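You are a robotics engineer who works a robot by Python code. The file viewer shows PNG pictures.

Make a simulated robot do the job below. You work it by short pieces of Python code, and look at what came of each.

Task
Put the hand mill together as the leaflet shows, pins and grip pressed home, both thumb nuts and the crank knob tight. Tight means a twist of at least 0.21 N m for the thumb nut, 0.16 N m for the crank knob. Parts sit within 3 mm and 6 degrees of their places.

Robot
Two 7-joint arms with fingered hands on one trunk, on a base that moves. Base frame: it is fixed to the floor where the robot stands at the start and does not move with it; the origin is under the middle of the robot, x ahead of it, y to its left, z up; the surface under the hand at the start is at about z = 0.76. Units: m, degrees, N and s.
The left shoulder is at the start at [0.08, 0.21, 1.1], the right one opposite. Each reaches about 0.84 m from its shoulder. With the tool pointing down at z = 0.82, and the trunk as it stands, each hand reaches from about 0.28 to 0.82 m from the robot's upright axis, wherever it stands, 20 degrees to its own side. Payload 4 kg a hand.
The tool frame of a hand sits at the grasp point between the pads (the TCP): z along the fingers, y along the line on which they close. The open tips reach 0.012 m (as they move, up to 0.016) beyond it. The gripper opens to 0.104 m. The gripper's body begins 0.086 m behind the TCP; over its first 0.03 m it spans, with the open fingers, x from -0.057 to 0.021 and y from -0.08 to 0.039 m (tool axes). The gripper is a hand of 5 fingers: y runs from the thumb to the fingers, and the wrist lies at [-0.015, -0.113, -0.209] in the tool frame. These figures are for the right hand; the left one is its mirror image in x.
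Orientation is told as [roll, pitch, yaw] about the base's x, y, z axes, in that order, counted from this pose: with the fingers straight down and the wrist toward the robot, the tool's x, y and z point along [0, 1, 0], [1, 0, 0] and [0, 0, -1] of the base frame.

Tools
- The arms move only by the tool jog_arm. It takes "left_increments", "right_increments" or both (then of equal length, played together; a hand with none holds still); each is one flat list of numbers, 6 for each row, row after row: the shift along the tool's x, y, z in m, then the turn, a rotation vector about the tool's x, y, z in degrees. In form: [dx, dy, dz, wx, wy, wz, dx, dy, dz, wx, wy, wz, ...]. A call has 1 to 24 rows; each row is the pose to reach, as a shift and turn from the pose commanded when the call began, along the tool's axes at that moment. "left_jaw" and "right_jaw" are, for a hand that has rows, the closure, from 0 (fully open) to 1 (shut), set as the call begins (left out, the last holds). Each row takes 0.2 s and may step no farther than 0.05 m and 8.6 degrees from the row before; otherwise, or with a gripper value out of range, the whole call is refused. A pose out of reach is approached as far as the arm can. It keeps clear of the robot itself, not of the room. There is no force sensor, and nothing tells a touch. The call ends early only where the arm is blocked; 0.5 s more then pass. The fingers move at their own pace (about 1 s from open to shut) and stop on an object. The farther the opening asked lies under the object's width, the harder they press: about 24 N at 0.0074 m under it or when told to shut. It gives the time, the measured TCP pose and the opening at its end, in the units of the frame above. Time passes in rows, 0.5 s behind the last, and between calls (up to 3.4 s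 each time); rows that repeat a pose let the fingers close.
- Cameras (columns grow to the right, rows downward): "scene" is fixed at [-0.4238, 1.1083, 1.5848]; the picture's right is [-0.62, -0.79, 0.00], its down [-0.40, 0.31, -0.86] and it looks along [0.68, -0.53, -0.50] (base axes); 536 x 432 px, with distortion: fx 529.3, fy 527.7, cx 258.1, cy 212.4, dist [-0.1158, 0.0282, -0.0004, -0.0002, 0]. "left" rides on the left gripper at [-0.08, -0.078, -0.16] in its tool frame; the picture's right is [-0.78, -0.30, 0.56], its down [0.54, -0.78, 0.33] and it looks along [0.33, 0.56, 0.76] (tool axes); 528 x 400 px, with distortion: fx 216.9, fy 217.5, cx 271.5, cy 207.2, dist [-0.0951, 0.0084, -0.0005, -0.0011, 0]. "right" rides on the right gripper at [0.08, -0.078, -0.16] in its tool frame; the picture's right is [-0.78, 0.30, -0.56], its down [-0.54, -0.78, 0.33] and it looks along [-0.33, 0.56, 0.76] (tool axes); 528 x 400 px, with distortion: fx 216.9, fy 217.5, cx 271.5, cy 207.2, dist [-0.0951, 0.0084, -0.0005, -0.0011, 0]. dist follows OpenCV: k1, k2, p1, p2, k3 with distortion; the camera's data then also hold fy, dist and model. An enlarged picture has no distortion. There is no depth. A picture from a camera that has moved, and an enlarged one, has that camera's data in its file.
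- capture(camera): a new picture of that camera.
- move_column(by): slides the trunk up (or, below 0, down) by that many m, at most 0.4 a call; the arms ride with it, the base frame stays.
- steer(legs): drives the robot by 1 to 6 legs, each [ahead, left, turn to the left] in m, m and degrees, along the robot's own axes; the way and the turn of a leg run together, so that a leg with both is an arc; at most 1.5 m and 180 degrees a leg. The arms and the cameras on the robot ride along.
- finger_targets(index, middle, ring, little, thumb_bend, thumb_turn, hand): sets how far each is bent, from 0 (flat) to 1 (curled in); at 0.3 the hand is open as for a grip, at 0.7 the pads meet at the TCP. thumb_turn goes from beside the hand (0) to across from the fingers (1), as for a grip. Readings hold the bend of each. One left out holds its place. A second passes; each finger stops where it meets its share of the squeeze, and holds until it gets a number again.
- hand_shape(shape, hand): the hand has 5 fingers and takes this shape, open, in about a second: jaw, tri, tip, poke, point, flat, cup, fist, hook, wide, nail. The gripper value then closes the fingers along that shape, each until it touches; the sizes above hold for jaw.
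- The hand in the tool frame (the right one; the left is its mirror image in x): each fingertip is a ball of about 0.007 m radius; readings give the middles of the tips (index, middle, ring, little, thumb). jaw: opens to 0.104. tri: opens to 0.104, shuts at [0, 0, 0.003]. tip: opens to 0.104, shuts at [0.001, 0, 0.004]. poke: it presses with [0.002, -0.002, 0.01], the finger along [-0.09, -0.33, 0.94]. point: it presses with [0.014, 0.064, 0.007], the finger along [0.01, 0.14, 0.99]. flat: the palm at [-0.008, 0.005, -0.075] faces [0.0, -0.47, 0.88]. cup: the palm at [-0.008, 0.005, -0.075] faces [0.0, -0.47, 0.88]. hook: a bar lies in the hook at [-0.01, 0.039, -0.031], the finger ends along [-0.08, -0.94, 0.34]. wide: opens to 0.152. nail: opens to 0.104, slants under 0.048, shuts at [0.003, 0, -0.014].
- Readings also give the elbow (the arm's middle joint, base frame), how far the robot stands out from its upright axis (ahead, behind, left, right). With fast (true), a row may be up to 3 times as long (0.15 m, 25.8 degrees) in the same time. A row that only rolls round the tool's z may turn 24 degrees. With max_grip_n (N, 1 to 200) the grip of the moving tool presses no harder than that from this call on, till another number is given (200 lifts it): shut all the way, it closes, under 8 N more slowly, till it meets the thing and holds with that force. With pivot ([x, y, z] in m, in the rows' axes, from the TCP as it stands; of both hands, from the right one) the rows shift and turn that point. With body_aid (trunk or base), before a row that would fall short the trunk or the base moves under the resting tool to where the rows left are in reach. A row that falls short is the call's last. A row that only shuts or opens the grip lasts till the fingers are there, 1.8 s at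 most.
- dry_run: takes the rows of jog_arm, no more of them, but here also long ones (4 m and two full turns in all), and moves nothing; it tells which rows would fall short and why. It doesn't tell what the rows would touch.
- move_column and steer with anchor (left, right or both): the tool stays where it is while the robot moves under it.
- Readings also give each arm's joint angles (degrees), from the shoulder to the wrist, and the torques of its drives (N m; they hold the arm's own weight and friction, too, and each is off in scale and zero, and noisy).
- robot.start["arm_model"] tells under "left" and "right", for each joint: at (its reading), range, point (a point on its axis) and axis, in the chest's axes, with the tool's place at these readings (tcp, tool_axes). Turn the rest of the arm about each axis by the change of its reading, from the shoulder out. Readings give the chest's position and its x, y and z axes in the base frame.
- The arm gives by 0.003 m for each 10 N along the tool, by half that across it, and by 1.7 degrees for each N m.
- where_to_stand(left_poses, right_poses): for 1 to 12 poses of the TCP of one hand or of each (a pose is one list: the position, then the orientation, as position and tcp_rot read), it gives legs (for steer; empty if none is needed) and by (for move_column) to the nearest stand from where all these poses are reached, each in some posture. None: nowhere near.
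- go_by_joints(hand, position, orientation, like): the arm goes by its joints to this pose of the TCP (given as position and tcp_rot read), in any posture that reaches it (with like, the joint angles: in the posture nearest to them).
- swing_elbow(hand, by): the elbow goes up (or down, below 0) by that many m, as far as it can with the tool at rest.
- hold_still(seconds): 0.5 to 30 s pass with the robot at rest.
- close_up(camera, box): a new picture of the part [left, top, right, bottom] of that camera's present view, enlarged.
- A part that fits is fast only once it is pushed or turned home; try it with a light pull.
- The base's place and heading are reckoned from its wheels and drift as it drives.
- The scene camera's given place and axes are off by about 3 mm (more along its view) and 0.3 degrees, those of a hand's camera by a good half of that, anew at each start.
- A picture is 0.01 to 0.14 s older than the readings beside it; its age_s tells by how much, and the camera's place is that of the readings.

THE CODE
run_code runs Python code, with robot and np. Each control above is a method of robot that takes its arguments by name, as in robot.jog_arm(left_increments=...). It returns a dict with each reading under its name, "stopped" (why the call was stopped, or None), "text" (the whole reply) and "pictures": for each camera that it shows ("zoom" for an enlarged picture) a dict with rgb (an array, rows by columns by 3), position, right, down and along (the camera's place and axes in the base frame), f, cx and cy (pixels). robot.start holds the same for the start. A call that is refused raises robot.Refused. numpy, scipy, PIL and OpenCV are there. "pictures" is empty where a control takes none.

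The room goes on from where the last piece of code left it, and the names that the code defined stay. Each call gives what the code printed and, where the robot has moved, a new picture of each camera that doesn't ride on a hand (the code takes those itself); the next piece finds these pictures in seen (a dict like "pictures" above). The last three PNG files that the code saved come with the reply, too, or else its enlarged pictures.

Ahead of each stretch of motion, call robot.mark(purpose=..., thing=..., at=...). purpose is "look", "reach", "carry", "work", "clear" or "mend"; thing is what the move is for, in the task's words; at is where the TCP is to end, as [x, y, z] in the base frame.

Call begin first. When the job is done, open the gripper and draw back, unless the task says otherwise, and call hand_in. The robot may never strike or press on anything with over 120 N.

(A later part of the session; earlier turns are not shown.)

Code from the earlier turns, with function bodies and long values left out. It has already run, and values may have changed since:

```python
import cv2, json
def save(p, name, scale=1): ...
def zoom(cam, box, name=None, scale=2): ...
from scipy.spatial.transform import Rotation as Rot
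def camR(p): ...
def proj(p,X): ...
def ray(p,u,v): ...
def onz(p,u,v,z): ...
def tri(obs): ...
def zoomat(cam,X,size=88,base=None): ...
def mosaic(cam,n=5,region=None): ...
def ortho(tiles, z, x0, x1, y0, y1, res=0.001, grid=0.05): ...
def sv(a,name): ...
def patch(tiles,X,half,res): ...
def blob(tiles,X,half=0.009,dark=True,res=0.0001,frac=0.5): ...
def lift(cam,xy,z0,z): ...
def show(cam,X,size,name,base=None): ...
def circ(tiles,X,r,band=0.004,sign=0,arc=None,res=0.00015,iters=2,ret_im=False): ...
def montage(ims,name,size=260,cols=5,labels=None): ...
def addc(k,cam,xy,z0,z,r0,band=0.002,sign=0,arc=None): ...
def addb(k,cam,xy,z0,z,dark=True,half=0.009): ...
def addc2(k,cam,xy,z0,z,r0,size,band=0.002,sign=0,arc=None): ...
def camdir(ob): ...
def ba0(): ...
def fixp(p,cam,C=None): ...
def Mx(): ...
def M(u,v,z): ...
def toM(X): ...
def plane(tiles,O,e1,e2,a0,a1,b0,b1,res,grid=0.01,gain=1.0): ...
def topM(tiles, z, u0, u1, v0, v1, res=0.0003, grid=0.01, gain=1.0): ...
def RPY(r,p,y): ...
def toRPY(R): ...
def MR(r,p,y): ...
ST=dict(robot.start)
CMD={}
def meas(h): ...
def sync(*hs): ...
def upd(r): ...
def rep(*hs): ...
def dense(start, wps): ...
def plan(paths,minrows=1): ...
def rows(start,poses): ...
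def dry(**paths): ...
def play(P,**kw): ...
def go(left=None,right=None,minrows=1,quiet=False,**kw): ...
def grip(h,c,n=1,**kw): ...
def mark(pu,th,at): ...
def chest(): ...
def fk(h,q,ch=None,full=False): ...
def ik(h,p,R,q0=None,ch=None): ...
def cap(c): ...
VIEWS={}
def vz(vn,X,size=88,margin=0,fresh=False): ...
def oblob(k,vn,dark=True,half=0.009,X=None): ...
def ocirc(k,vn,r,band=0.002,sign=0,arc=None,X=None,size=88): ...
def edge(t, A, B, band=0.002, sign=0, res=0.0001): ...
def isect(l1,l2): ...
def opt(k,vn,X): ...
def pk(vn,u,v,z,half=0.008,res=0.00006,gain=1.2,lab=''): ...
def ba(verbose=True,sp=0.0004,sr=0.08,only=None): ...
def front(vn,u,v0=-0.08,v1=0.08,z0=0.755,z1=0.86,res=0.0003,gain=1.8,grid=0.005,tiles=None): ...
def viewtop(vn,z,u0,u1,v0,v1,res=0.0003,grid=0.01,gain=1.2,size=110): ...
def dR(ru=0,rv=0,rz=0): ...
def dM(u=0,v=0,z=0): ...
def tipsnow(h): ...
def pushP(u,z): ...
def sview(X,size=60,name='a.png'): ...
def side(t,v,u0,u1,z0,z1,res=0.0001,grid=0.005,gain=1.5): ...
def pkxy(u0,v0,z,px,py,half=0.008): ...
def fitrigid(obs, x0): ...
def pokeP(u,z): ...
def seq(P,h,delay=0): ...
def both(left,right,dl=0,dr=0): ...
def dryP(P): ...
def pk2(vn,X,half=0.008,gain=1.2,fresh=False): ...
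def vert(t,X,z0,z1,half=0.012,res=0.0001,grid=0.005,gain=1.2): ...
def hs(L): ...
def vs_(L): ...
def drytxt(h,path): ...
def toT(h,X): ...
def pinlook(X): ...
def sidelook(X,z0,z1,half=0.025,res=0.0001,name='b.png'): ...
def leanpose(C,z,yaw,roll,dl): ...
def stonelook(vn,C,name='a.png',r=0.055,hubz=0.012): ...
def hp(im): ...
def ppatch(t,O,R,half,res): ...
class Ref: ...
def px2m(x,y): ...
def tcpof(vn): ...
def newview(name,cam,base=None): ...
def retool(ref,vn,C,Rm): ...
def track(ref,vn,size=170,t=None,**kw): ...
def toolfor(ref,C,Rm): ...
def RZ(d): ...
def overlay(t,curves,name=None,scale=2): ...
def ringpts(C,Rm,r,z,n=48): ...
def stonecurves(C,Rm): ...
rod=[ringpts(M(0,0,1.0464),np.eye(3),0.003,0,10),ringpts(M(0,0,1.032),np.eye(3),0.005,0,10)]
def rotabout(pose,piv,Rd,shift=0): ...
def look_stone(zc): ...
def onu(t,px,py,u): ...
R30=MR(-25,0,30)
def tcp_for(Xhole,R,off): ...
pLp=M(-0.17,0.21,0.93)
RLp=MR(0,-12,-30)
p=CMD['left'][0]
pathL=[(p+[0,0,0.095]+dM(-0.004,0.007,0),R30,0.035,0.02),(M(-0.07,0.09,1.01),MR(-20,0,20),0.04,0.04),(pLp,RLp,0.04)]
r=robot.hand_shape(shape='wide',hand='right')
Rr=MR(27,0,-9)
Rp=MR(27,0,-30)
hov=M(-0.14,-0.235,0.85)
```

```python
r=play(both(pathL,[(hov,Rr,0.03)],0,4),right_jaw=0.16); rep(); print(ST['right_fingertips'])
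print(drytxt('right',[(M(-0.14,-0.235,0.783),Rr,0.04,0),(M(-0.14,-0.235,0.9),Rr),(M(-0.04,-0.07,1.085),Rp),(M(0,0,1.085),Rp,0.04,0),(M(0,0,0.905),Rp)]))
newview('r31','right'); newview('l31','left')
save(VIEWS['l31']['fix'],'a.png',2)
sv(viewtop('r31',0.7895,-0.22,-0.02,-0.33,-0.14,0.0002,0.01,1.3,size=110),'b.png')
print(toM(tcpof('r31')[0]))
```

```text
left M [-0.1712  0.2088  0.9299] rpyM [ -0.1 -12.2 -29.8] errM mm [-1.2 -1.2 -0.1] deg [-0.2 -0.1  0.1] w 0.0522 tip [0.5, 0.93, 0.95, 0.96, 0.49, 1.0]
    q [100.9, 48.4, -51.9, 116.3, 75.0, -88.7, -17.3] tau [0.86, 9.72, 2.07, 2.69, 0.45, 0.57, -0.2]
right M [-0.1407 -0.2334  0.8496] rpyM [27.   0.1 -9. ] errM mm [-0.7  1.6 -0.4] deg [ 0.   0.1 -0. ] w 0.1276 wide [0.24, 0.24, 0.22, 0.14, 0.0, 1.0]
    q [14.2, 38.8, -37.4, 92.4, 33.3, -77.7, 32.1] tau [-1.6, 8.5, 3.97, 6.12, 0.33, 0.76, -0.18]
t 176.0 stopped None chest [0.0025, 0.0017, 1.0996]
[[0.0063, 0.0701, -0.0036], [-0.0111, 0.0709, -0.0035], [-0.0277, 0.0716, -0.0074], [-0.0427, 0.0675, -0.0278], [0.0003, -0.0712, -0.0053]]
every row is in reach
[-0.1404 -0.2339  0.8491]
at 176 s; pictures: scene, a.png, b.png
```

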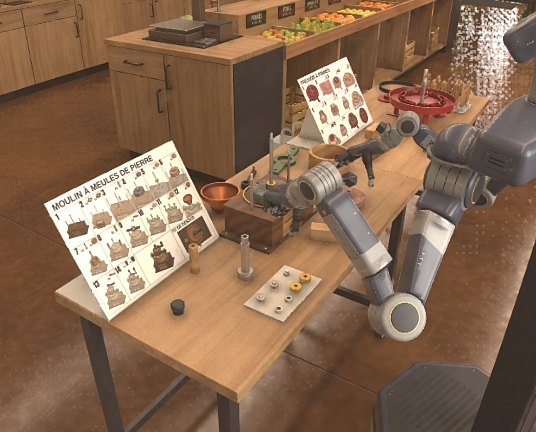

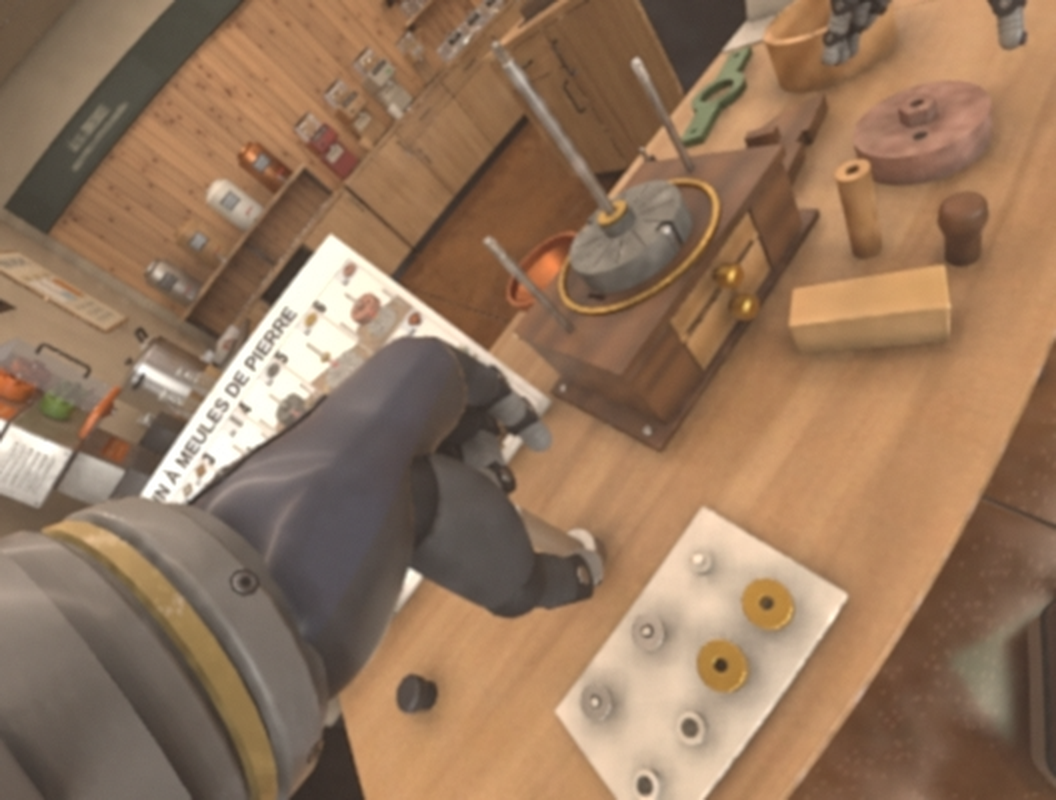

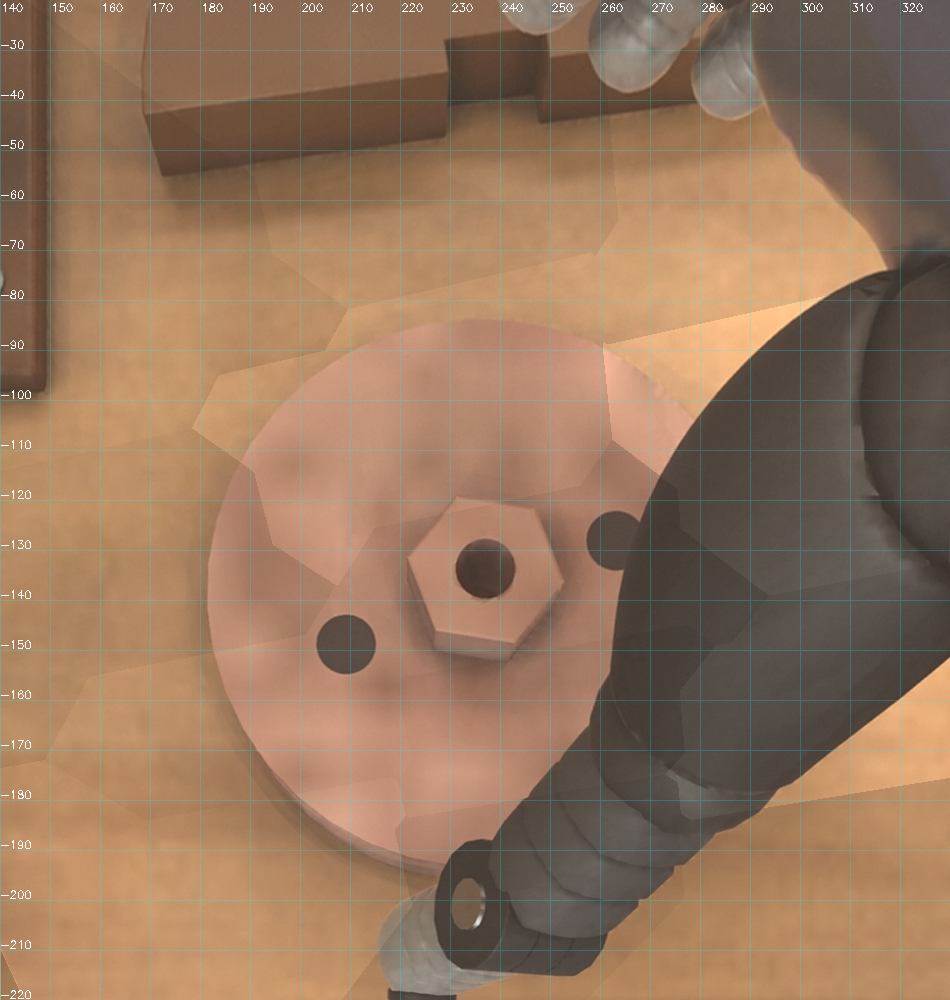

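```python
Cr=M(-0.1385,-0.236,0.7895)
pg,Rg=leanpose(Cr,0.7825,-9,26,-0.004); print(toM(pg))
pg=pg+dM(0.0003,-0.0008,0.0004)
mark('reach','runner stone',pg)
go(right=[(pg,Rg,0.02)])
newview('r32','right'); print(toM(tcpof('r32')[0])); print(toM(tipsnow('right')[0]))
sv(viewtop('r32',0.7895,-0.23,-0.05,-0.32,-0.16,0.0002,0.01,1.3,size=130),'b.png')
t=vz('l31',M(-0.1385,-0.236,0.78),100,fresh=True); save(t,'a.png',2)
```

```text
[-0.1379 -0.232   0.7825]
right M [-0.1383 -0.2324  0.7822] rpyM [25.8 -0.2 -9. ] errM mm [-0.8  0.5 -0.7] deg [-0.2 -0.2  0. ] w 0.1276 wide [0.24, 0.24, 0.22, 0.14, 0.0, 1.0]
    q [14.3, 31.8, -39.0, 87.2, 29.5, -68.0, 27.2] tau [-1.74, 7.68, 3.5, 6.55, 0.3, 0.81, -0.16]
t 177.3 stopped None chest [0.0023, 0.0017, 1.0996]
[-0.1372 -0.2324  0.7805]
[[-0.0679 -0.2402  0.789 ]
 [-0.0696 -0.2544  0.781 ]
 [-0.0713 -0.2718  0.777 ]
 [-0.0787 -0.2936  0.789 ]
 [-0.2079 -0.2233  0.787 ]]
at 177 s; pictures: scene, b.png, a.png
```

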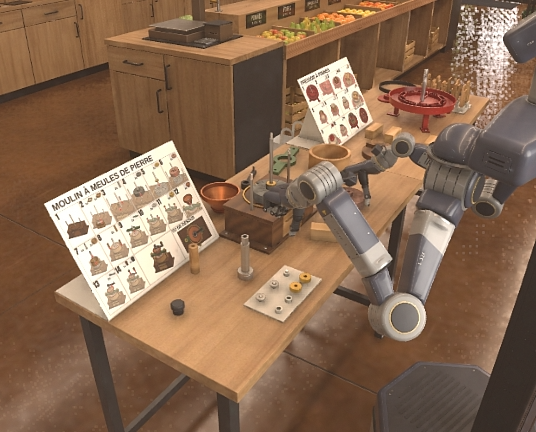

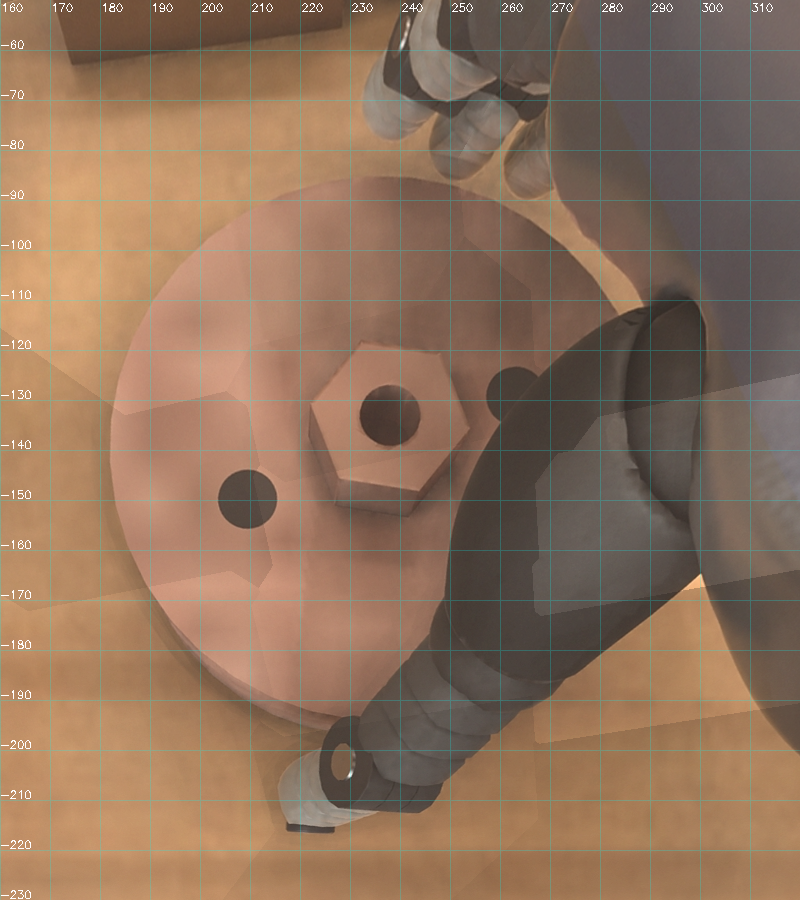

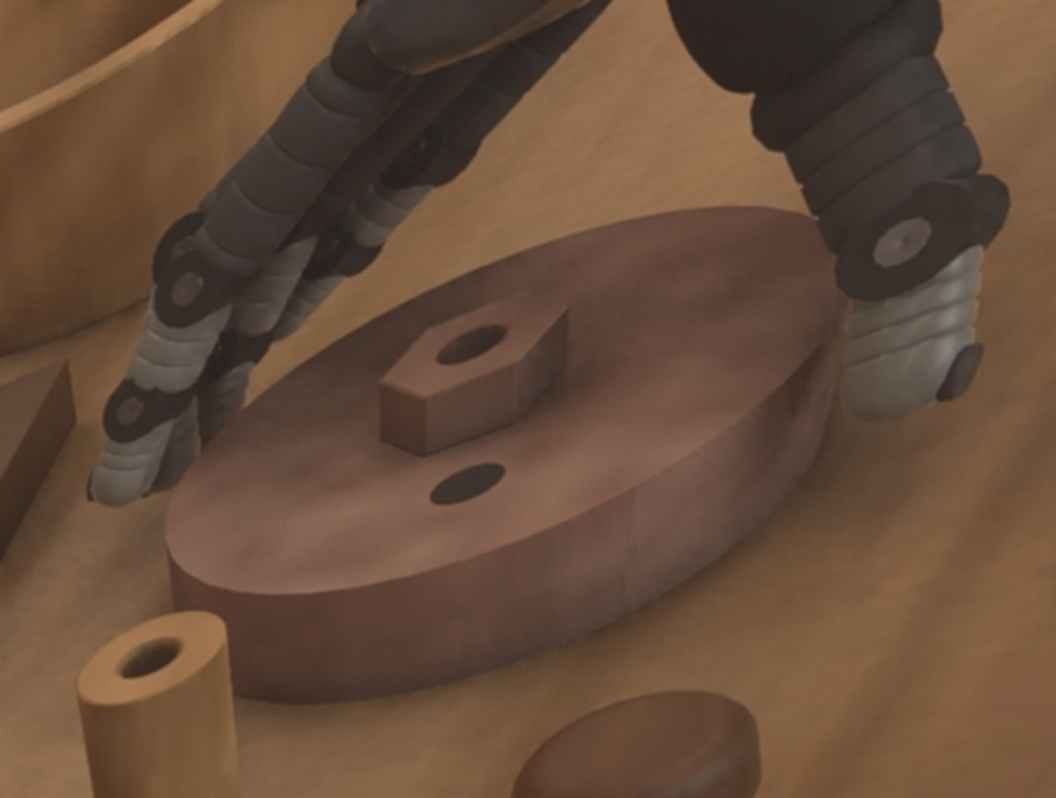

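```python
pg2=CMD['right'][0]+dM(-0.002,0,-0.0008)
go(right=[(pg2,Rg,0.005)],quiet=True)
grip('right',0.42,max_grip_n=200)
newview('r33','right'); print(toM(tcpof('r33')[0])); print(toM(tipsnow('right')[0]))
sv(viewtop('r33',0.7895,-0.23,-0.05,-0.32,-0.16,0.0002,0.01,1.3,size=130),'b.png')
t=vz('l31',M(-0.1385,-0.236,0.78),100,fresh=True); save(t,'a.png',2)
```

```text
right M [-0.1401 -0.2339  0.7828] rpyM [25.7 -0.1 -9. ] errM mm [-0.5 -1.   0.7] deg [-0.3 -0.1  0. ] w 0.102 wide [0.3, 0.29, 0.32, 0.32, 0.3, 0.97]
    q [14.7, 31.4, -39.1, 87.6, 29.6, -68.2, 26.8] tau [-2.34, 7.58, 3.62, 5.27, 0.42, 0.65, -0.17]
t 179.1 stopped None chest [0.0012, 0.0004, 1.0991]
    tips [[0.0073, 0.0612, 0.0009], [-0.0117, 0.061, 0.0019], [-0.0281, 0.0573, 0.001], [-0.0442, 0.0555, -0.0183], [0.0, -0.0593, 0.0015]]
[-0.1412 -0.2318  0.7818]
[[-0.079  -0.2354  0.784 ]
 [-0.0813 -0.2515  0.775 ]
 [-0.087  -0.2654  0.769 ]
 [-0.0925 -0.2878  0.779 ]
 [-0.1981 -0.2224  0.781 ]]
at 179 s; pictures: scene, b.png, a.png
```

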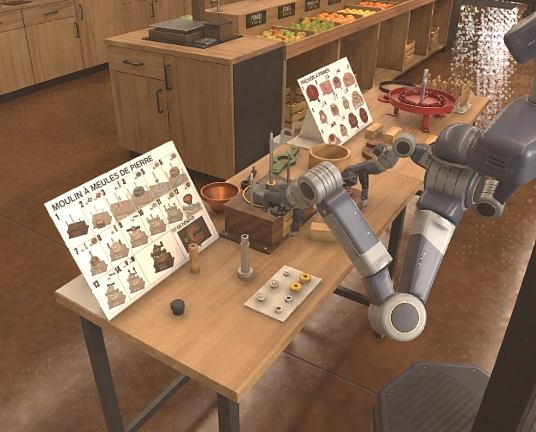

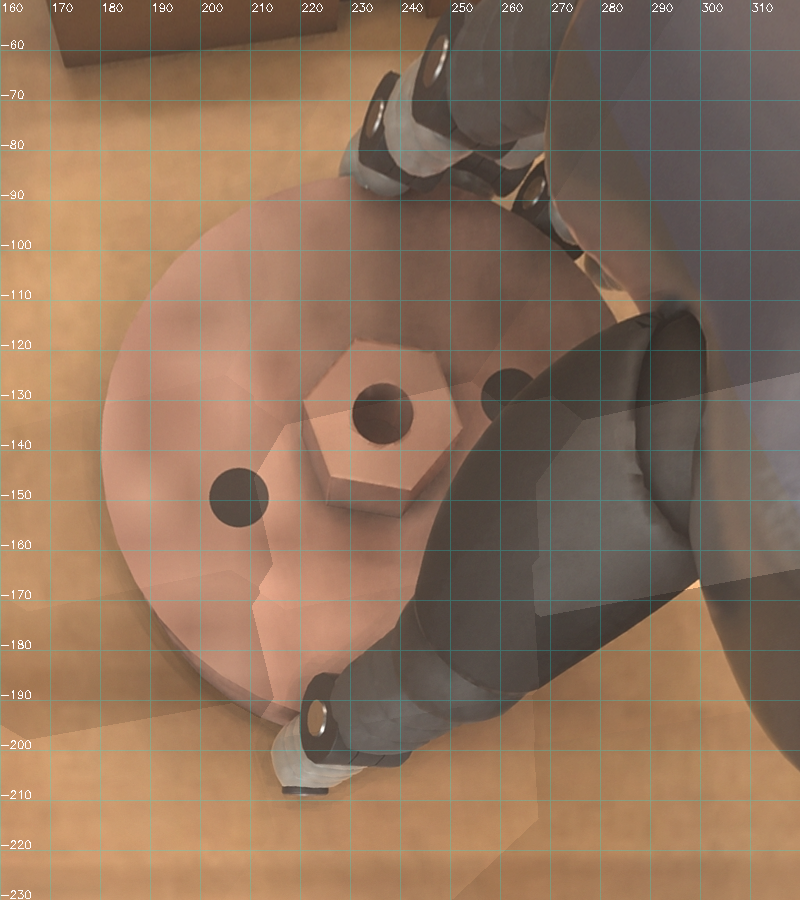

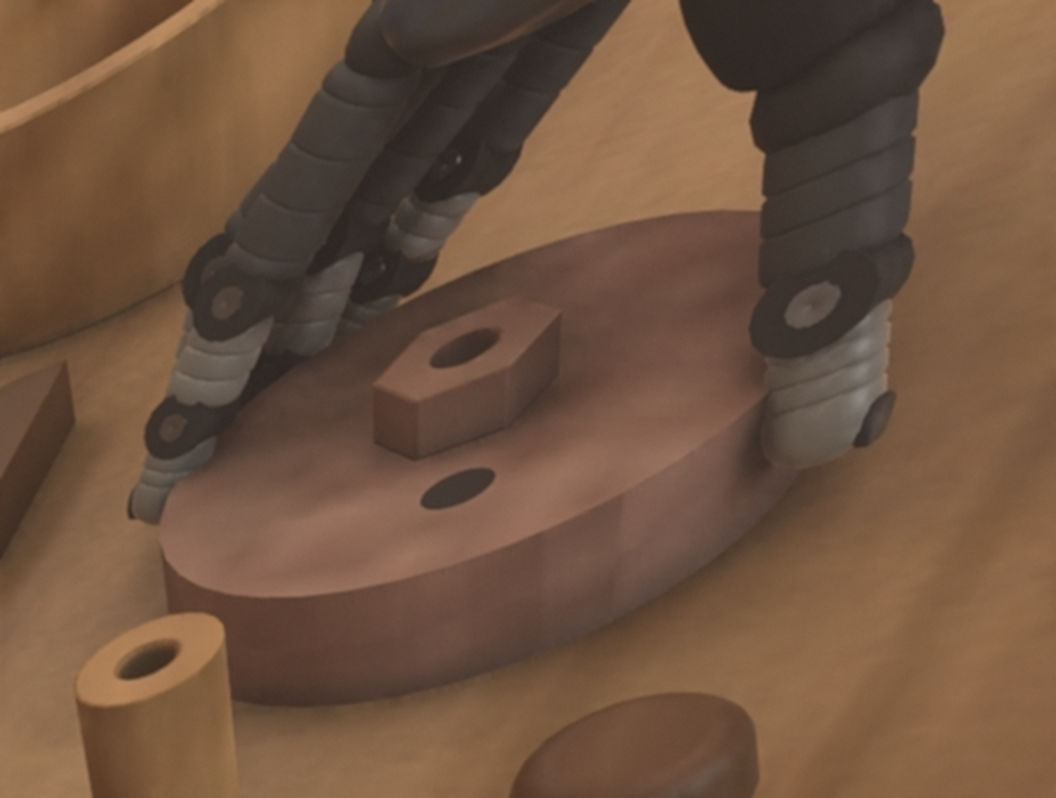

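```python
T=tcpof('r33'); Cs=M(-0.1400,-0.2355,0.7895); Rs0=Mx()@RZ(-68.7)
sT=T[1].T@(Cs-T[0]); sR=T[1].T@Rs0; print(sT)
def runnercurves(C,R):
    hexp=np.array([[0.0147*np.cos(a),0.0147*np.sin(a),0.0135] for a in np.radians(np.arange(30,391,60))])
    hx=np.concatenate([np.linspace(hexp[i],hexp[i+1],5)[:-1] for i in range(6)])
    return [ringpts(C,R,0.055,0,90),ringpts(C,R,0.055,-0.03,90),ringpts(C,R,0.0057,0.0135,16),C+hx@R.T,ringpts(C+R[:,0]*0.029,R,0.0059,0,16),ringpts(C-R[:,0]*0.029,R,0.0059,0,16)]
t=vz('r33',Cs,200,fresh=True); a=overlay(t,runnercurves(Cs,Rs0),None,1)
b=overlay(VIEWS['l31']['tiles'][-1],runnercurves(Cs,Rs0),None,1)
mark('carry','runner stone',M(0,0,0.905))
p=CMD['right'][0]
go(right=[(p+[0,0,0.01],Rg,0.005),(p+[0,0,0.045],Rg,0.015)])
newview('r34','right'); T=tcpof('r34'); C=T[0]+T[1]@sT; R=T[1]@sR
t=vz('r34',C,200,fresh=True); c=overlay(t,runnercurves(C,R),None,1)
t=vz('l31',C,100,fresh=True); d=overlay(t,runnercurves(C,R),None,1)
sv(np.vstack([hs([a,b]),hs([c,d])]),'a.png')
```

```text
[ 0.0002  0.0018 -0.0084]
right M [-0.1399 -0.2323  0.827 ] rpyM [25.9 -0.1 -9. ] errM mm [-0.3  0.5 -0.1] deg [-0.1 -0.1 -0.1] w 0.1016 wide [0.3, 0.29, 0.32, 0.32, 0.3, 0.98]
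    q [14.5, 36.5, -38.9, 91.3, 31.3, -74.8, 31.0] tau [-1.6, 10.44, 6.12, 8.18, 0.69, 1.71, 0.07]
t 180.6 stopped None chest [0.0027, 0.0015, 1.0999]
at 181 s; pictures: scene, a.png
```

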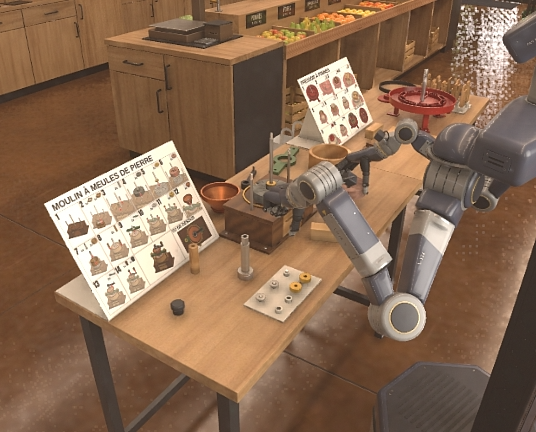

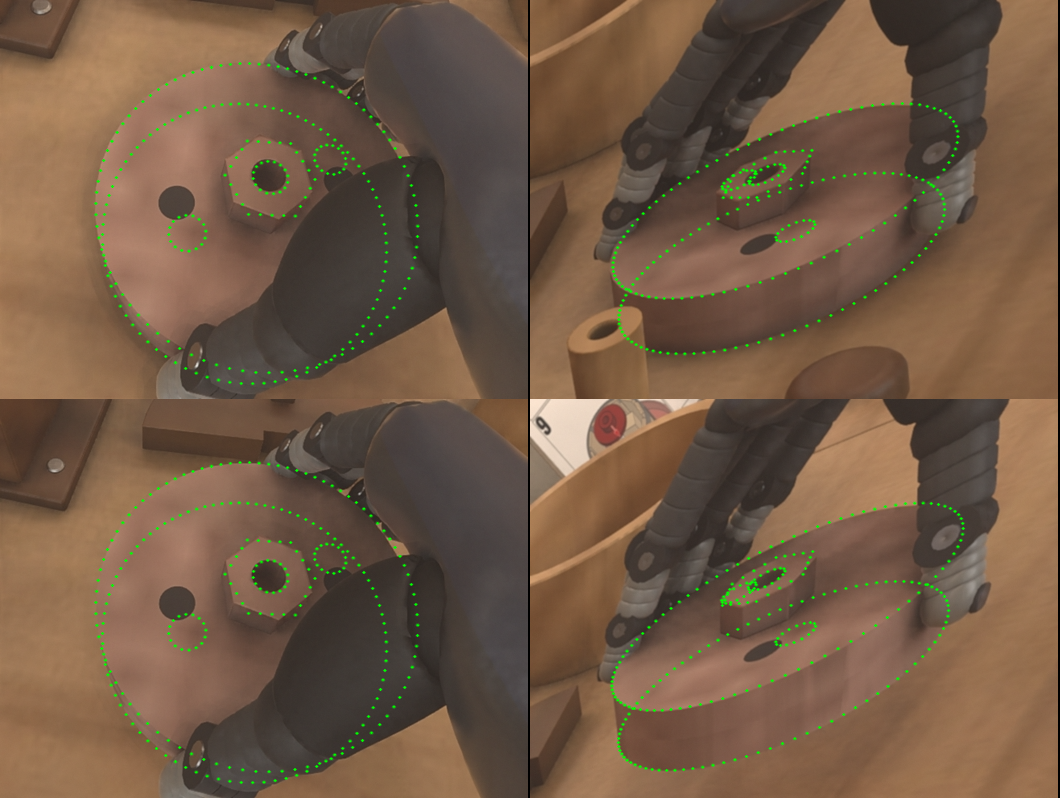

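```python
def RM(yaw): return Mx()@Rot.from_euler('z',yaw,degrees=True).as_matrix()
Rs0=RM(-68.7); sR=tcpof('r33')[1].T@Rs0
Rp=MR(26,0,-30.3)
pA=tcp_for(M(0,0,1.089),Rp,sT); print(toM(pA))
path=[(M(-0.125,-0.21,0.90),Rg,0.03,0.04),(M(-0.06,-0.10,1.085),Rp,0.035,0.04),(pA,Rp,0.02)]
s=drytxt('right',path); print(s)
if s.startswith('every'):
    go(right=path)
    newview('r35','right'); T=tcpof('r35'); C=T[0]+T[1]@sT; R=T[1]@sR; print(toM(C))
    t=vz('r35',C,200,fresh=True); overlay(t,runnercurves(C,R)+rod,'a.png',2)
    t=vz('l31',C+[0,0,-0.02],130,fresh=True); overlay(t,runnercurves(C,R)+rod,'b.png',2)
    t=sview(C+[0,0,-0.02],70,None); overlay(t,runnercurves(C,R)+rod,'c.png',2)
```

```text
[0.0002 0.0039 1.0813]
every row is in reach
right M [-0.0024  0.0051  1.0821] rpyM [ 26.    0.1 -30.2] errM mm [-2.7  1.1  0.8] deg [0.1 0.1 0.1] w 0.1011 wide [0.3, 0.29, 0.33, 0.32, 0.3, 0.97]
    q [-37.6, 96.7, -36.9, 25.3, 17.5, -78.9, 71.0] tau [-1.08, 18.82, 3.23, 7.22, -0.75, 1.51, 0.06]
t 184.9 stopped None chest [0.0032, 0.0031, 1.0995]
[-0.0013  0.0006  1.0893]
at 185 s; pictures: scene, a.png, b.png, c.png
```

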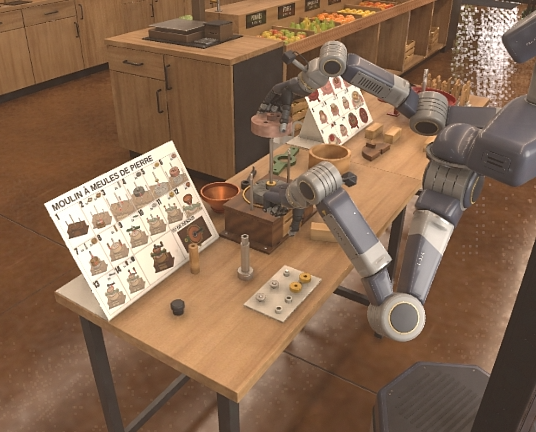

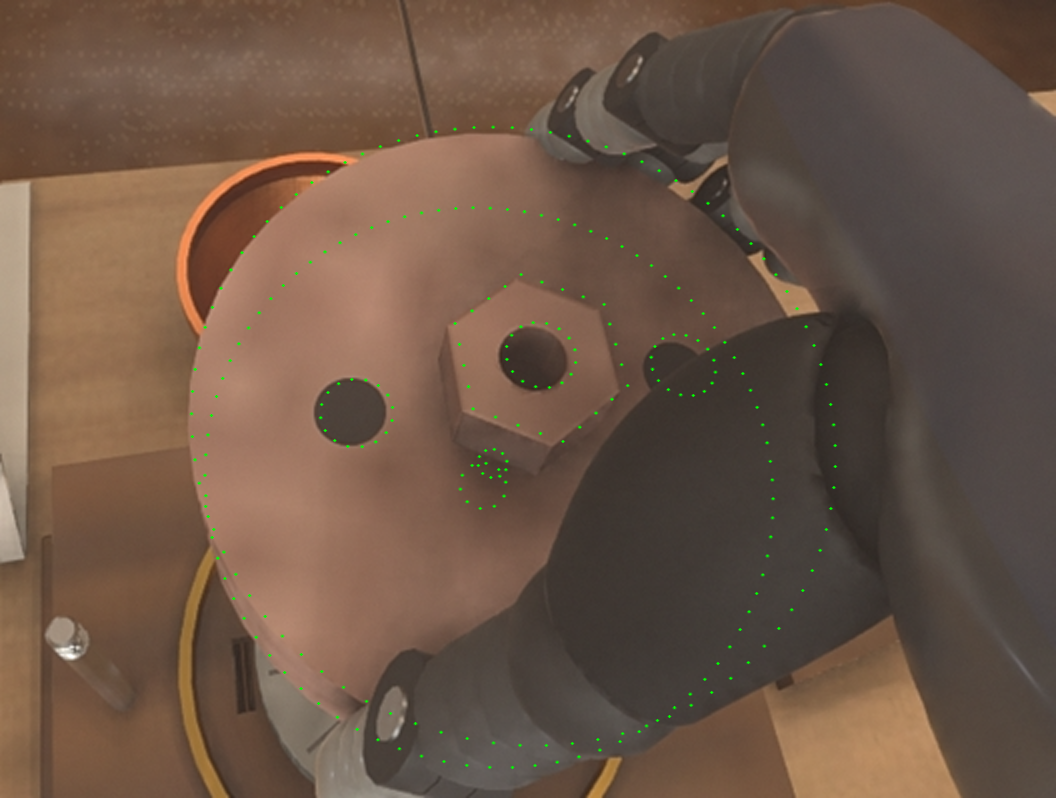

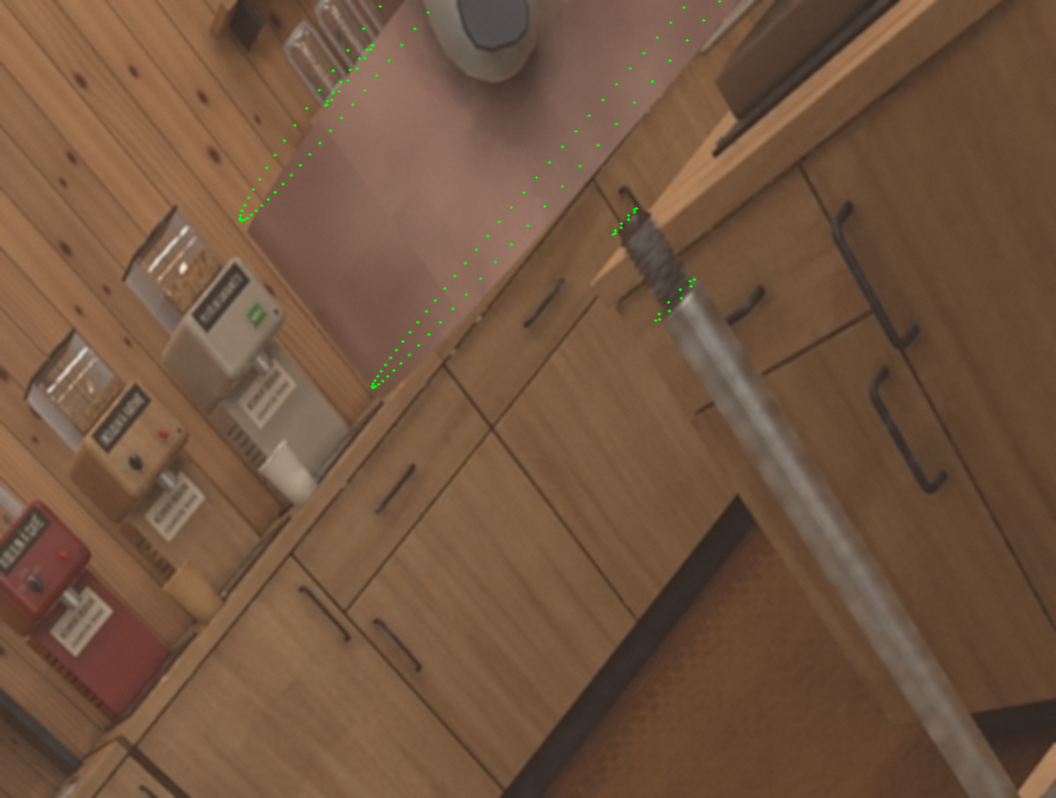

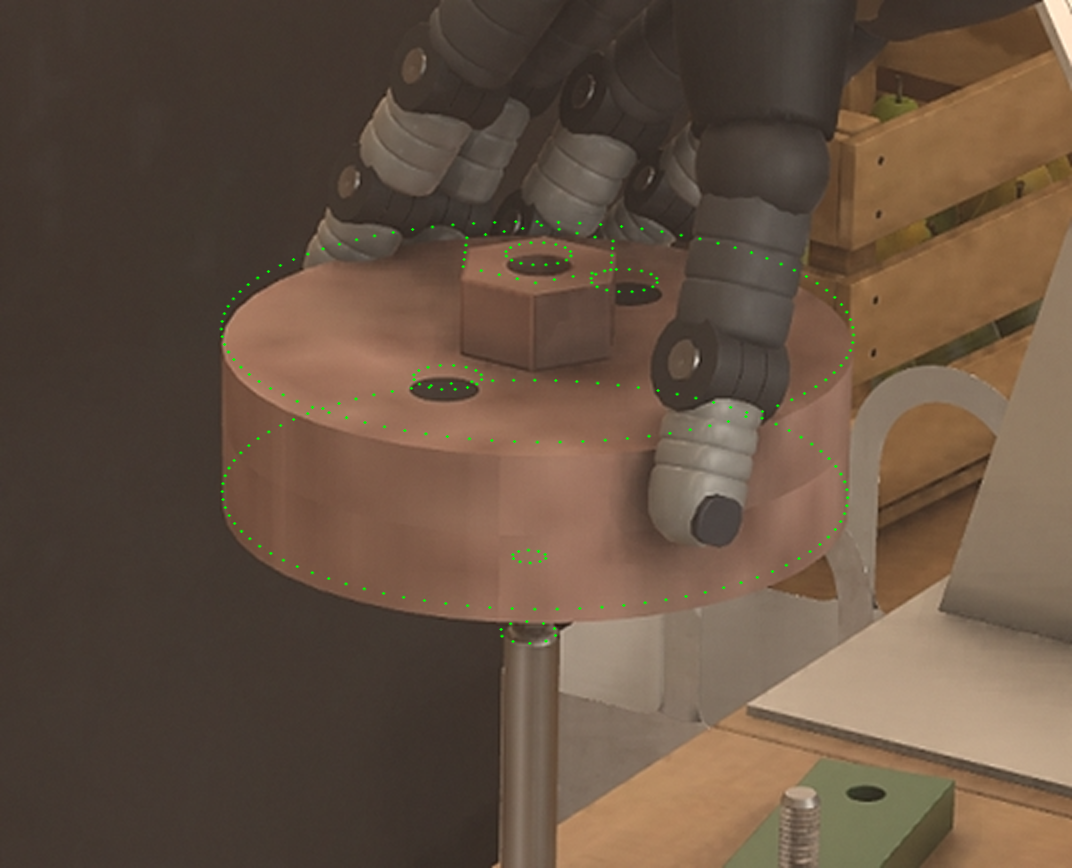

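```python
from scipy.optimize import least_squares
def mcirc(r,z,n=72,c=(0,0),vis='all'):
    a=np.linspace(0,2*np.pi,n,endpoint=False)
    return dict(P=np.c_[c[0]+r*np.cos(a),c[1]+r*np.sin(a),np.full(n,z)],T=np.c_[-np.sin(a),np.cos(a),0*a],N=np.c_[np.cos(a),np.sin(a),0*a],vis=vis)
def mpoly(V,k=6,vis='all',closed=True):
    V=np.array(V,float); P=[];T=[]
    for i in range(len(V) if closed else len(V)-1):
        a,b=V[i],V[(i+1)%len(V)]; s=(np.arange(k)+1)/(k+1)
        P.append(a+np.outer(s,b-a)); T.append(np.tile((b-a)/np.linalg.norm(b-a),(k,1)))
    P=np.vstack(P);T=np.vstack(T); return dict(P=P,T=T,N=np.c_[T[:,1],-T[:,0],0*T[:,0]],vis=vis)
def mcyl(r,z0,z1,n=10,c=(0,0)): return dict(cyl=(r,z0,z1,n,c))
def mhex(rc,z,a0=0,k=5,n=6,vis='all'): a=np.radians(a0+np.arange(n)*360/n); return mpoly(np.c_[rc*np.cos(a),rc*np.sin(a),np.full(n,z)],k,vis)
def mpts(model,C,R,t):
    o=R.T@(t['position']-C); P=[];T=[]
    for m in model:
        if 'cyl' in m:
            r,z0,z1,n,c=m['cyl']; d=o[:2]-c; D=np.linalg.norm(d)
            if D<=r*1.05: continue
            a0=np.arctan2(d[1],d[0]); da=np.arccos(r/D)
            for a in (a0+da,a0-da):
                P.append(np.c_[np.full(n,c[0]+r*np.cos(a)),np.full(n,c[1]+r*np.sin(a)),np.linspace(z0,z1,n)]); T.append(np.tile([0,0,1.],(n,1)))
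            continue
        f=((o-m['P'])*m['N']).sum(1)>0; up=o[2]>m['P'][:,2]
        k={'all':np.ones(len(f),bool),'top':f|up,'bottom':f|~up,'face':up,'near':f,'far':~f}[m['vis']]
        P.append(m['P'][k]); T.append(m['T'][k])
    return np.vstack(P),np.vstack(T)
def edges(t,X,Tw,rng):
    if 'g' not in t: t['g']=cv2.GaussianBlur(t['rgb'].astype(np.float32),(0,0),0.8)
    uv=proj(t,X); d=proj(t,X+Tw*1e-4)-uv; d/=np.linalg.norm(d,axis=1)[:,None]+1e-12; n=np.c_[d[:,1],-d[:,0]]
    s=np.arange(-rng,rng+0.01,0.25); H,W=t['g'].shape[:2]; pr=0
    for w in (-1.5,0,1.5):
        Q=uv[:,None]+n[:,None]*s[None,:,None]+d[:,None]*w
        pr=pr+cv2.remap(t['g'],Q[...,0].astype(np.float32),Q[...,1].astype(np.float32),cv2.INTER_LINEAR)/3
    g=np.linalg.norm(np.gradient(pr,axis=1),axis=2)*4; g=cv2.GaussianBlur(g,(7,1),1.3)
    gg=g*np.exp(-0.5*(s/(rng*0.8))**2); gg[:,1:-1]*=(g[:,1:-1]>=g[:,:-2])&(g[:,1:-1]>=g[:,2:]); gg[:,0]=gg[:,-1]=0
    k=gg.argmax(1); w=g[np.arange(len(k)),k]
    ok=(uv[:,0]>rng)&(uv[:,0]<W-rng)&(uv[:,1]>rng)&(uv[:,1]<H-rng)&(gg.max(1)>0.8)
    return uv+n*s[k][:,None],n,np.minimum(w/5,1)*ok
def fitpose(model,C,R,tiles,free=(0,1,2,3,4,5),rngs=(10,6,4,2.5,2),prior=(0.01,0.2),verbose=True,offs=0):
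    C=np.array(C,float); C0=C.copy(); R0=R.copy(); free=list(free); O=np.zeros((len(tiles),3))
    for rng in rngs:
        D=[]
        for t in tiles:
            P,T=mpts(model,C,R,t); i=len(D); q,n,w=edges(t,C+O[i]+P@R.T,T@R.T,rng); D.append((P,q,n,w))
        def un(x):
            y=np.zeros(6); y[free]=x[:len(free)]; return C+Mx()@y[:3]*1e-3,Rot.from_rotvec(Mx()@np.radians(y[3:])).as_matrix()@R,(O+x[len(free):].reshape(-1,3)*1e-3 if offs else O)
        def res(x):
            c,r,o=un(x); out=[(((proj(t,c+oo+P@r.T)-q)*n).sum(1))*np.sqrt(w) for t,(P,q,n,w),oo in zip(tiles,D,o)]
            return np.concatenate(out+[(c-C0)/prior[0]*0.5,Rot.from_matrix(r@R0.T).as_rotvec()/prior[1]*0.5]+([o.ravel()/offs*0.5] if offs else []))
        s=least_squares(res,np.zeros(len(free)+(3*len(tiles) if offs else 0)),loss='cauchy',f_scale=max(0.4,rng/6)); C,R,O=un(s.x)
    if verbose:
        fr=[round(float(((np.abs(((proj(t,C+oo+P@R.T)-q)*n).sum(1))<0.7)&(w>0)).sum()/len(w)),2) for t,(P,q,n,w),oo in zip(tiles,D,O)]
        z=Mx().T@R[:,2]; x=Mx().T@R[:,0]
        print('fit C',toM(C),'tilt(u,v)deg',np.degrees(np.arcsin(z[:2])).round(2),'yaw',np.degrees(np.arctan2(x[1],x[0])).round(1),'inl',fr,*(['offs',(O@Mx()*1e3).round(1).tolist()] if offs else []))
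    return C,R
def mshow(model,C,R,t,name=None,scale=2): return overlay(t,[C+mpts(model,C,R,t)[0]@R.T],name,scale)
RUN=[mcirc(0.0548,0,90,vis='top'),mcirc(0.0548,-0.03,90,vis='bottom'),mcyl(0.0548,-0.027,-0.003),mcirc(0.0057,0.0135,24,vis='face'),mhex(0.0147,0.0135,30,vis='top'),mcirc(0.0059,0,24,(0.029,0),'face'),mcirc(0.0059,0,24,(-0.029,0),'face')]
ROD=[mcyl(0.005,0.92,1.028,30)]
tR=VIEWS['r35']['tiles'][-1]; tL=VIEWS['l31']['tiles'][-1]; tS=sview(C+[0,0,-0.03],70,None)
for t in (tR,tS): fitpose(RUN,C+[0,0,-0.002],R,[t])
C1,R1=fitpose(RUN,C+[0,0,-0.002],R,[tR,tS,tL],offs=0.0004)
for t in (tL,tS): fitpose(ROD,M(0,0,0),Mx(),[t],free=(0,1))
sv(hs([mshow(RUN,C1,R1,t,None,1) for t in (tR,tS)]),'a.png'); mshow(RUN,C1,R1,tL,'b.png')
```

```text
fit C [-0.0009  0.0014  1.0868] tilt(u,v)deg [-0.01 -0.55] yaw -91.4 inl [0.66]
fit C [-0.0046  0.0056  1.0891] tilt(u,v)deg [ 0.25 -0.37] yaw -91.3 inl [0.77]
fit C [-0.0023  0.0018  1.0872] tilt(u,v)deg [ 0.24 -0.39] yaw -91.4 inl [0.64, 0.76, 0.4] offs [[1.4, -0.3, -0.3], [-2.1, 3.6, 1.7], [-0.1, -0.2, 0.1]]
fit C [-0.0029  0.0007  0.    ] tilt(u,v)deg [0. 0.] yaw 0.0 inl [0.97]
fit C [-0.0206  0.0323  0.    ] tilt(u,v)deg [0. 0.] yaw 0.0 inl [0.28]
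at 185 s; pictures: a.png, b.png
```

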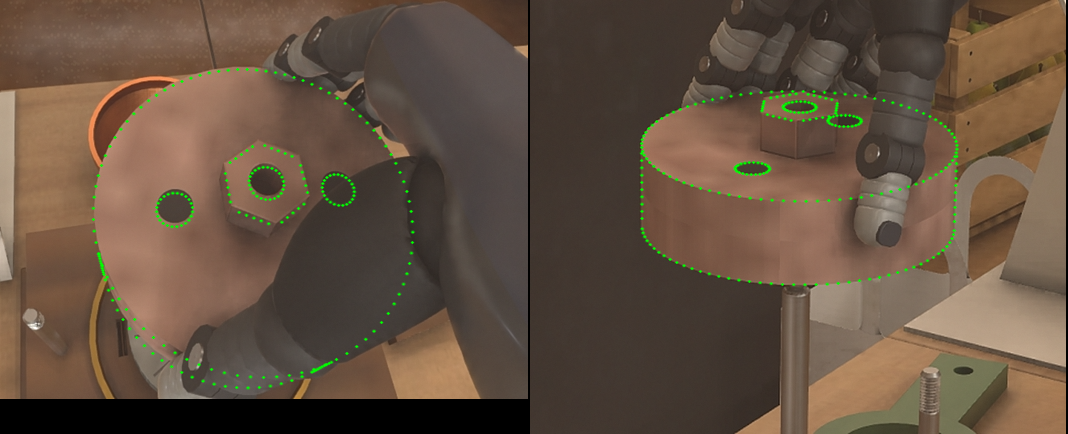

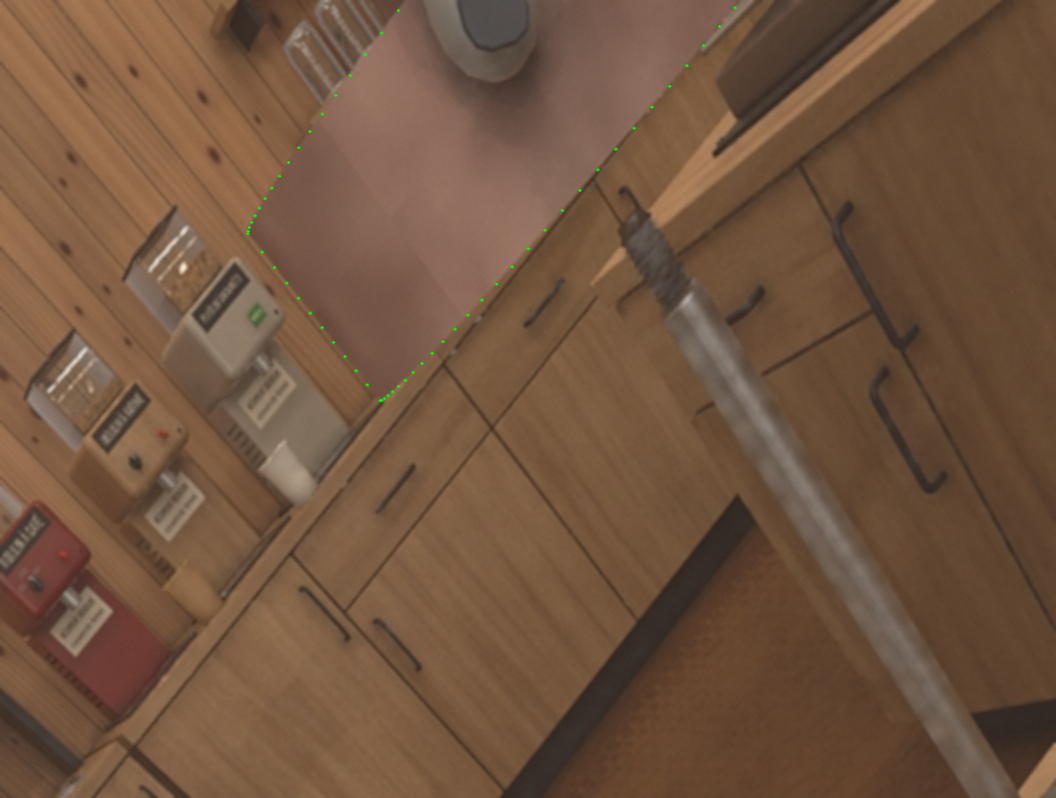

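```python
p=CMD['right'][0]+dM(0.0012,-0.0012,0)
Rp2=dR(-0.4,-0.2,1.0)@Rp
p1=p+[0,0,-0.008]; p2=p+[0,0,-0.034]
go(right=[(p1,Rp2,0.004,0.003),(p2,Rp2,0.005)])
newview('r36','right'); T=tcpof('r36'); T35=tcpof('r35')
Cr_,Rr_=fitpose(RUN,C+[0,0,-0.002],R,[tR],verbose=False); sT=T35[1].T@(Cr_-T35[0]); sR=T35[1].T@Rr_
C=T[0]+T[1]@sT; R=T[1]@sR; print(toM(C))
tR=vz('r36',C,200,fresh=True); tL=vz('l31',C+[0,0,-0.03],130,fresh=True); tS=sview(C+[0,0,-0.03],70,None)
F=[fitpose(RUN,C,R,[t],prior=(0.003,0.1)) for t in (tR,tL,tS)]
ROD=[mcyl(0.005,0.93,1.0,30)]
for t in (tL,tS): fitpose(ROD,M(0,0,0),Mx(),[t],free=(0,1),prior=(0.0005,0.1),rngs=(4,3,2))
sv(hs([mshow(RUN,*f,t,None,1) for f,t in zip(F,(tR,tL))]),'a.png')
```

```text
right M [-0.0016  0.0041  1.0468] rpyM [ 25.6  -0.2 -29.2] errM mm [-3.   1.4 -0.5] deg [-0.   0.2  0.1] w 0.1011 wide [0.3, 0.29, 0.33, 0.32, 0.3, 0.98]
    q [-35.9, 91.1, -37.1, 30.4, 16.7, -77.9, 71.7] tau [-1.6, 19.48, 3.51, 7.31, -0.76, 1.56, 0.02]
t 187.0 stopped None chest [0.0033, 0.003, 1.0995]
[-0.0012  0.0003  1.0507]
fit C [-0.0014  0.0003  1.0506] tilt(u,v)deg [-0.01 -0.04] yaw -90.2 inl [0.67]
fit C [-0.0016  0.0006  1.0516] tilt(u,v)deg [ 0.13 -0.02] yaw -100.6 inl [0.6]
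fit C [-0.0035  0.0044  1.0535] tilt(u,v)deg [ 0.15 -0.07] yaw -90.1 inl [0.78]
fit C [-0.0004 -0.0009  0.    ] tilt(u,v)deg [0. 0.] yaw 0.0 inl [0.95]
fit C [-0.0003 -0.0006  0.    ] tilt(u,v)deg [0. 0.] yaw 0.0 inl [0.72]
at 187 s; pictures: scene, a.png
```

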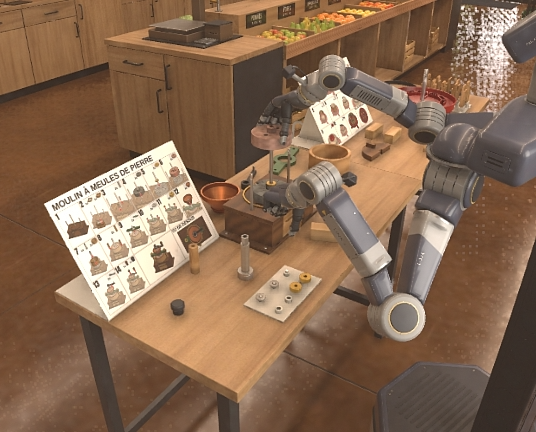

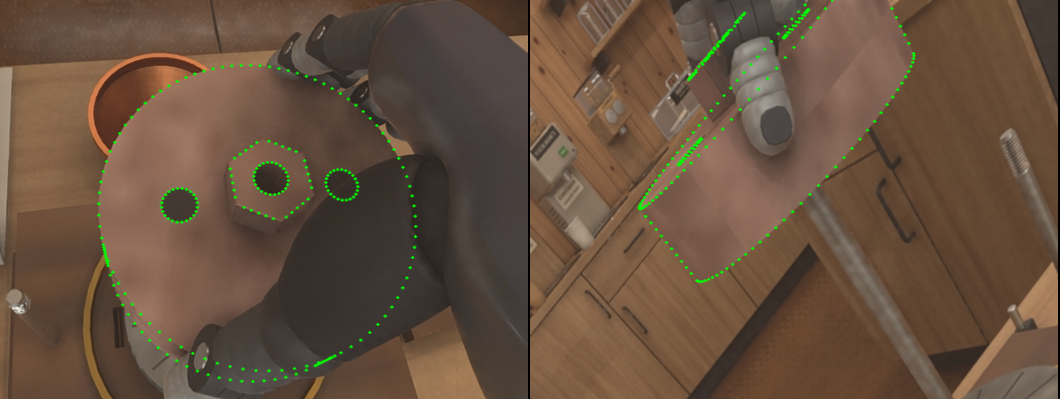

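```python
p=CMD['right'][0]+dM(0.0008,-0.0008,0)
go(right=[(p+[0,0,-0.003],Rp2,0.003,0.002),(p+[0,0,-0.016],Rp2,0.004,0.002),(p+[0,0,-0.05],Rp2,0.008)])
newview('r37','right'); T=tcpof('r37'); C=T[0]+T[1]@sT; R=T[1]@sR; print(toM(C))
tR=vz('r37',C,200,fresh=True); tL=vz('l31',C+[0,0,-0.01],130,fresh=True); tS=sview(C+[0,0,-0.02],70,None)
F=[fitpose(RUN,C,R,[t],prior=(0.003,0.1)) for t in (tR,tL,tS)]
sv(hs([mshow(RUN,*f,t,None,1) for f,t in zip(F,(tR,tL))]),'a.png')
save(vz('r37',C+[0,0,0.02],70,fresh=True),'b.png',2)
```

```text
right M [0.0013 0.003  0.9974] rpyM [ 25.7  -0.2 -29. ] errM mm [-0.9  1.1  0.1] deg [0.  0.2 0.2] w 0.1007 wide [0.31, 0.3, 0.33, 0.32, 0.3, 0.98]
    q [-33.5, 85.0, -41.2, 35.3, 18.3, -75.2, 75.0] tau [-2.64, 18.91, 4.38, 6.98, -0.91, 1.52, 0.05]
t 189.3 stopped None chest [0.0035, 0.003, 1.0994]
[-0.001   0.0012  1.0018]
fit C [-0.0017  0.0015  1.001 ] tilt(u,v)deg [ 0.09 -0.37] yaw -90.4 inl [0.63]
fit C [-0.0013  0.0003  1.0025] tilt(u,v)deg [ 0.29 -0.21] yaw -90.6 inl [0.71]
fit C [-0.001   0.0018  1.0032] tilt(u,v)deg [ 0.21 -0.25] yaw -90.4 inl [0.76]
at 189 s; pictures: scene, a.png, b.png
```

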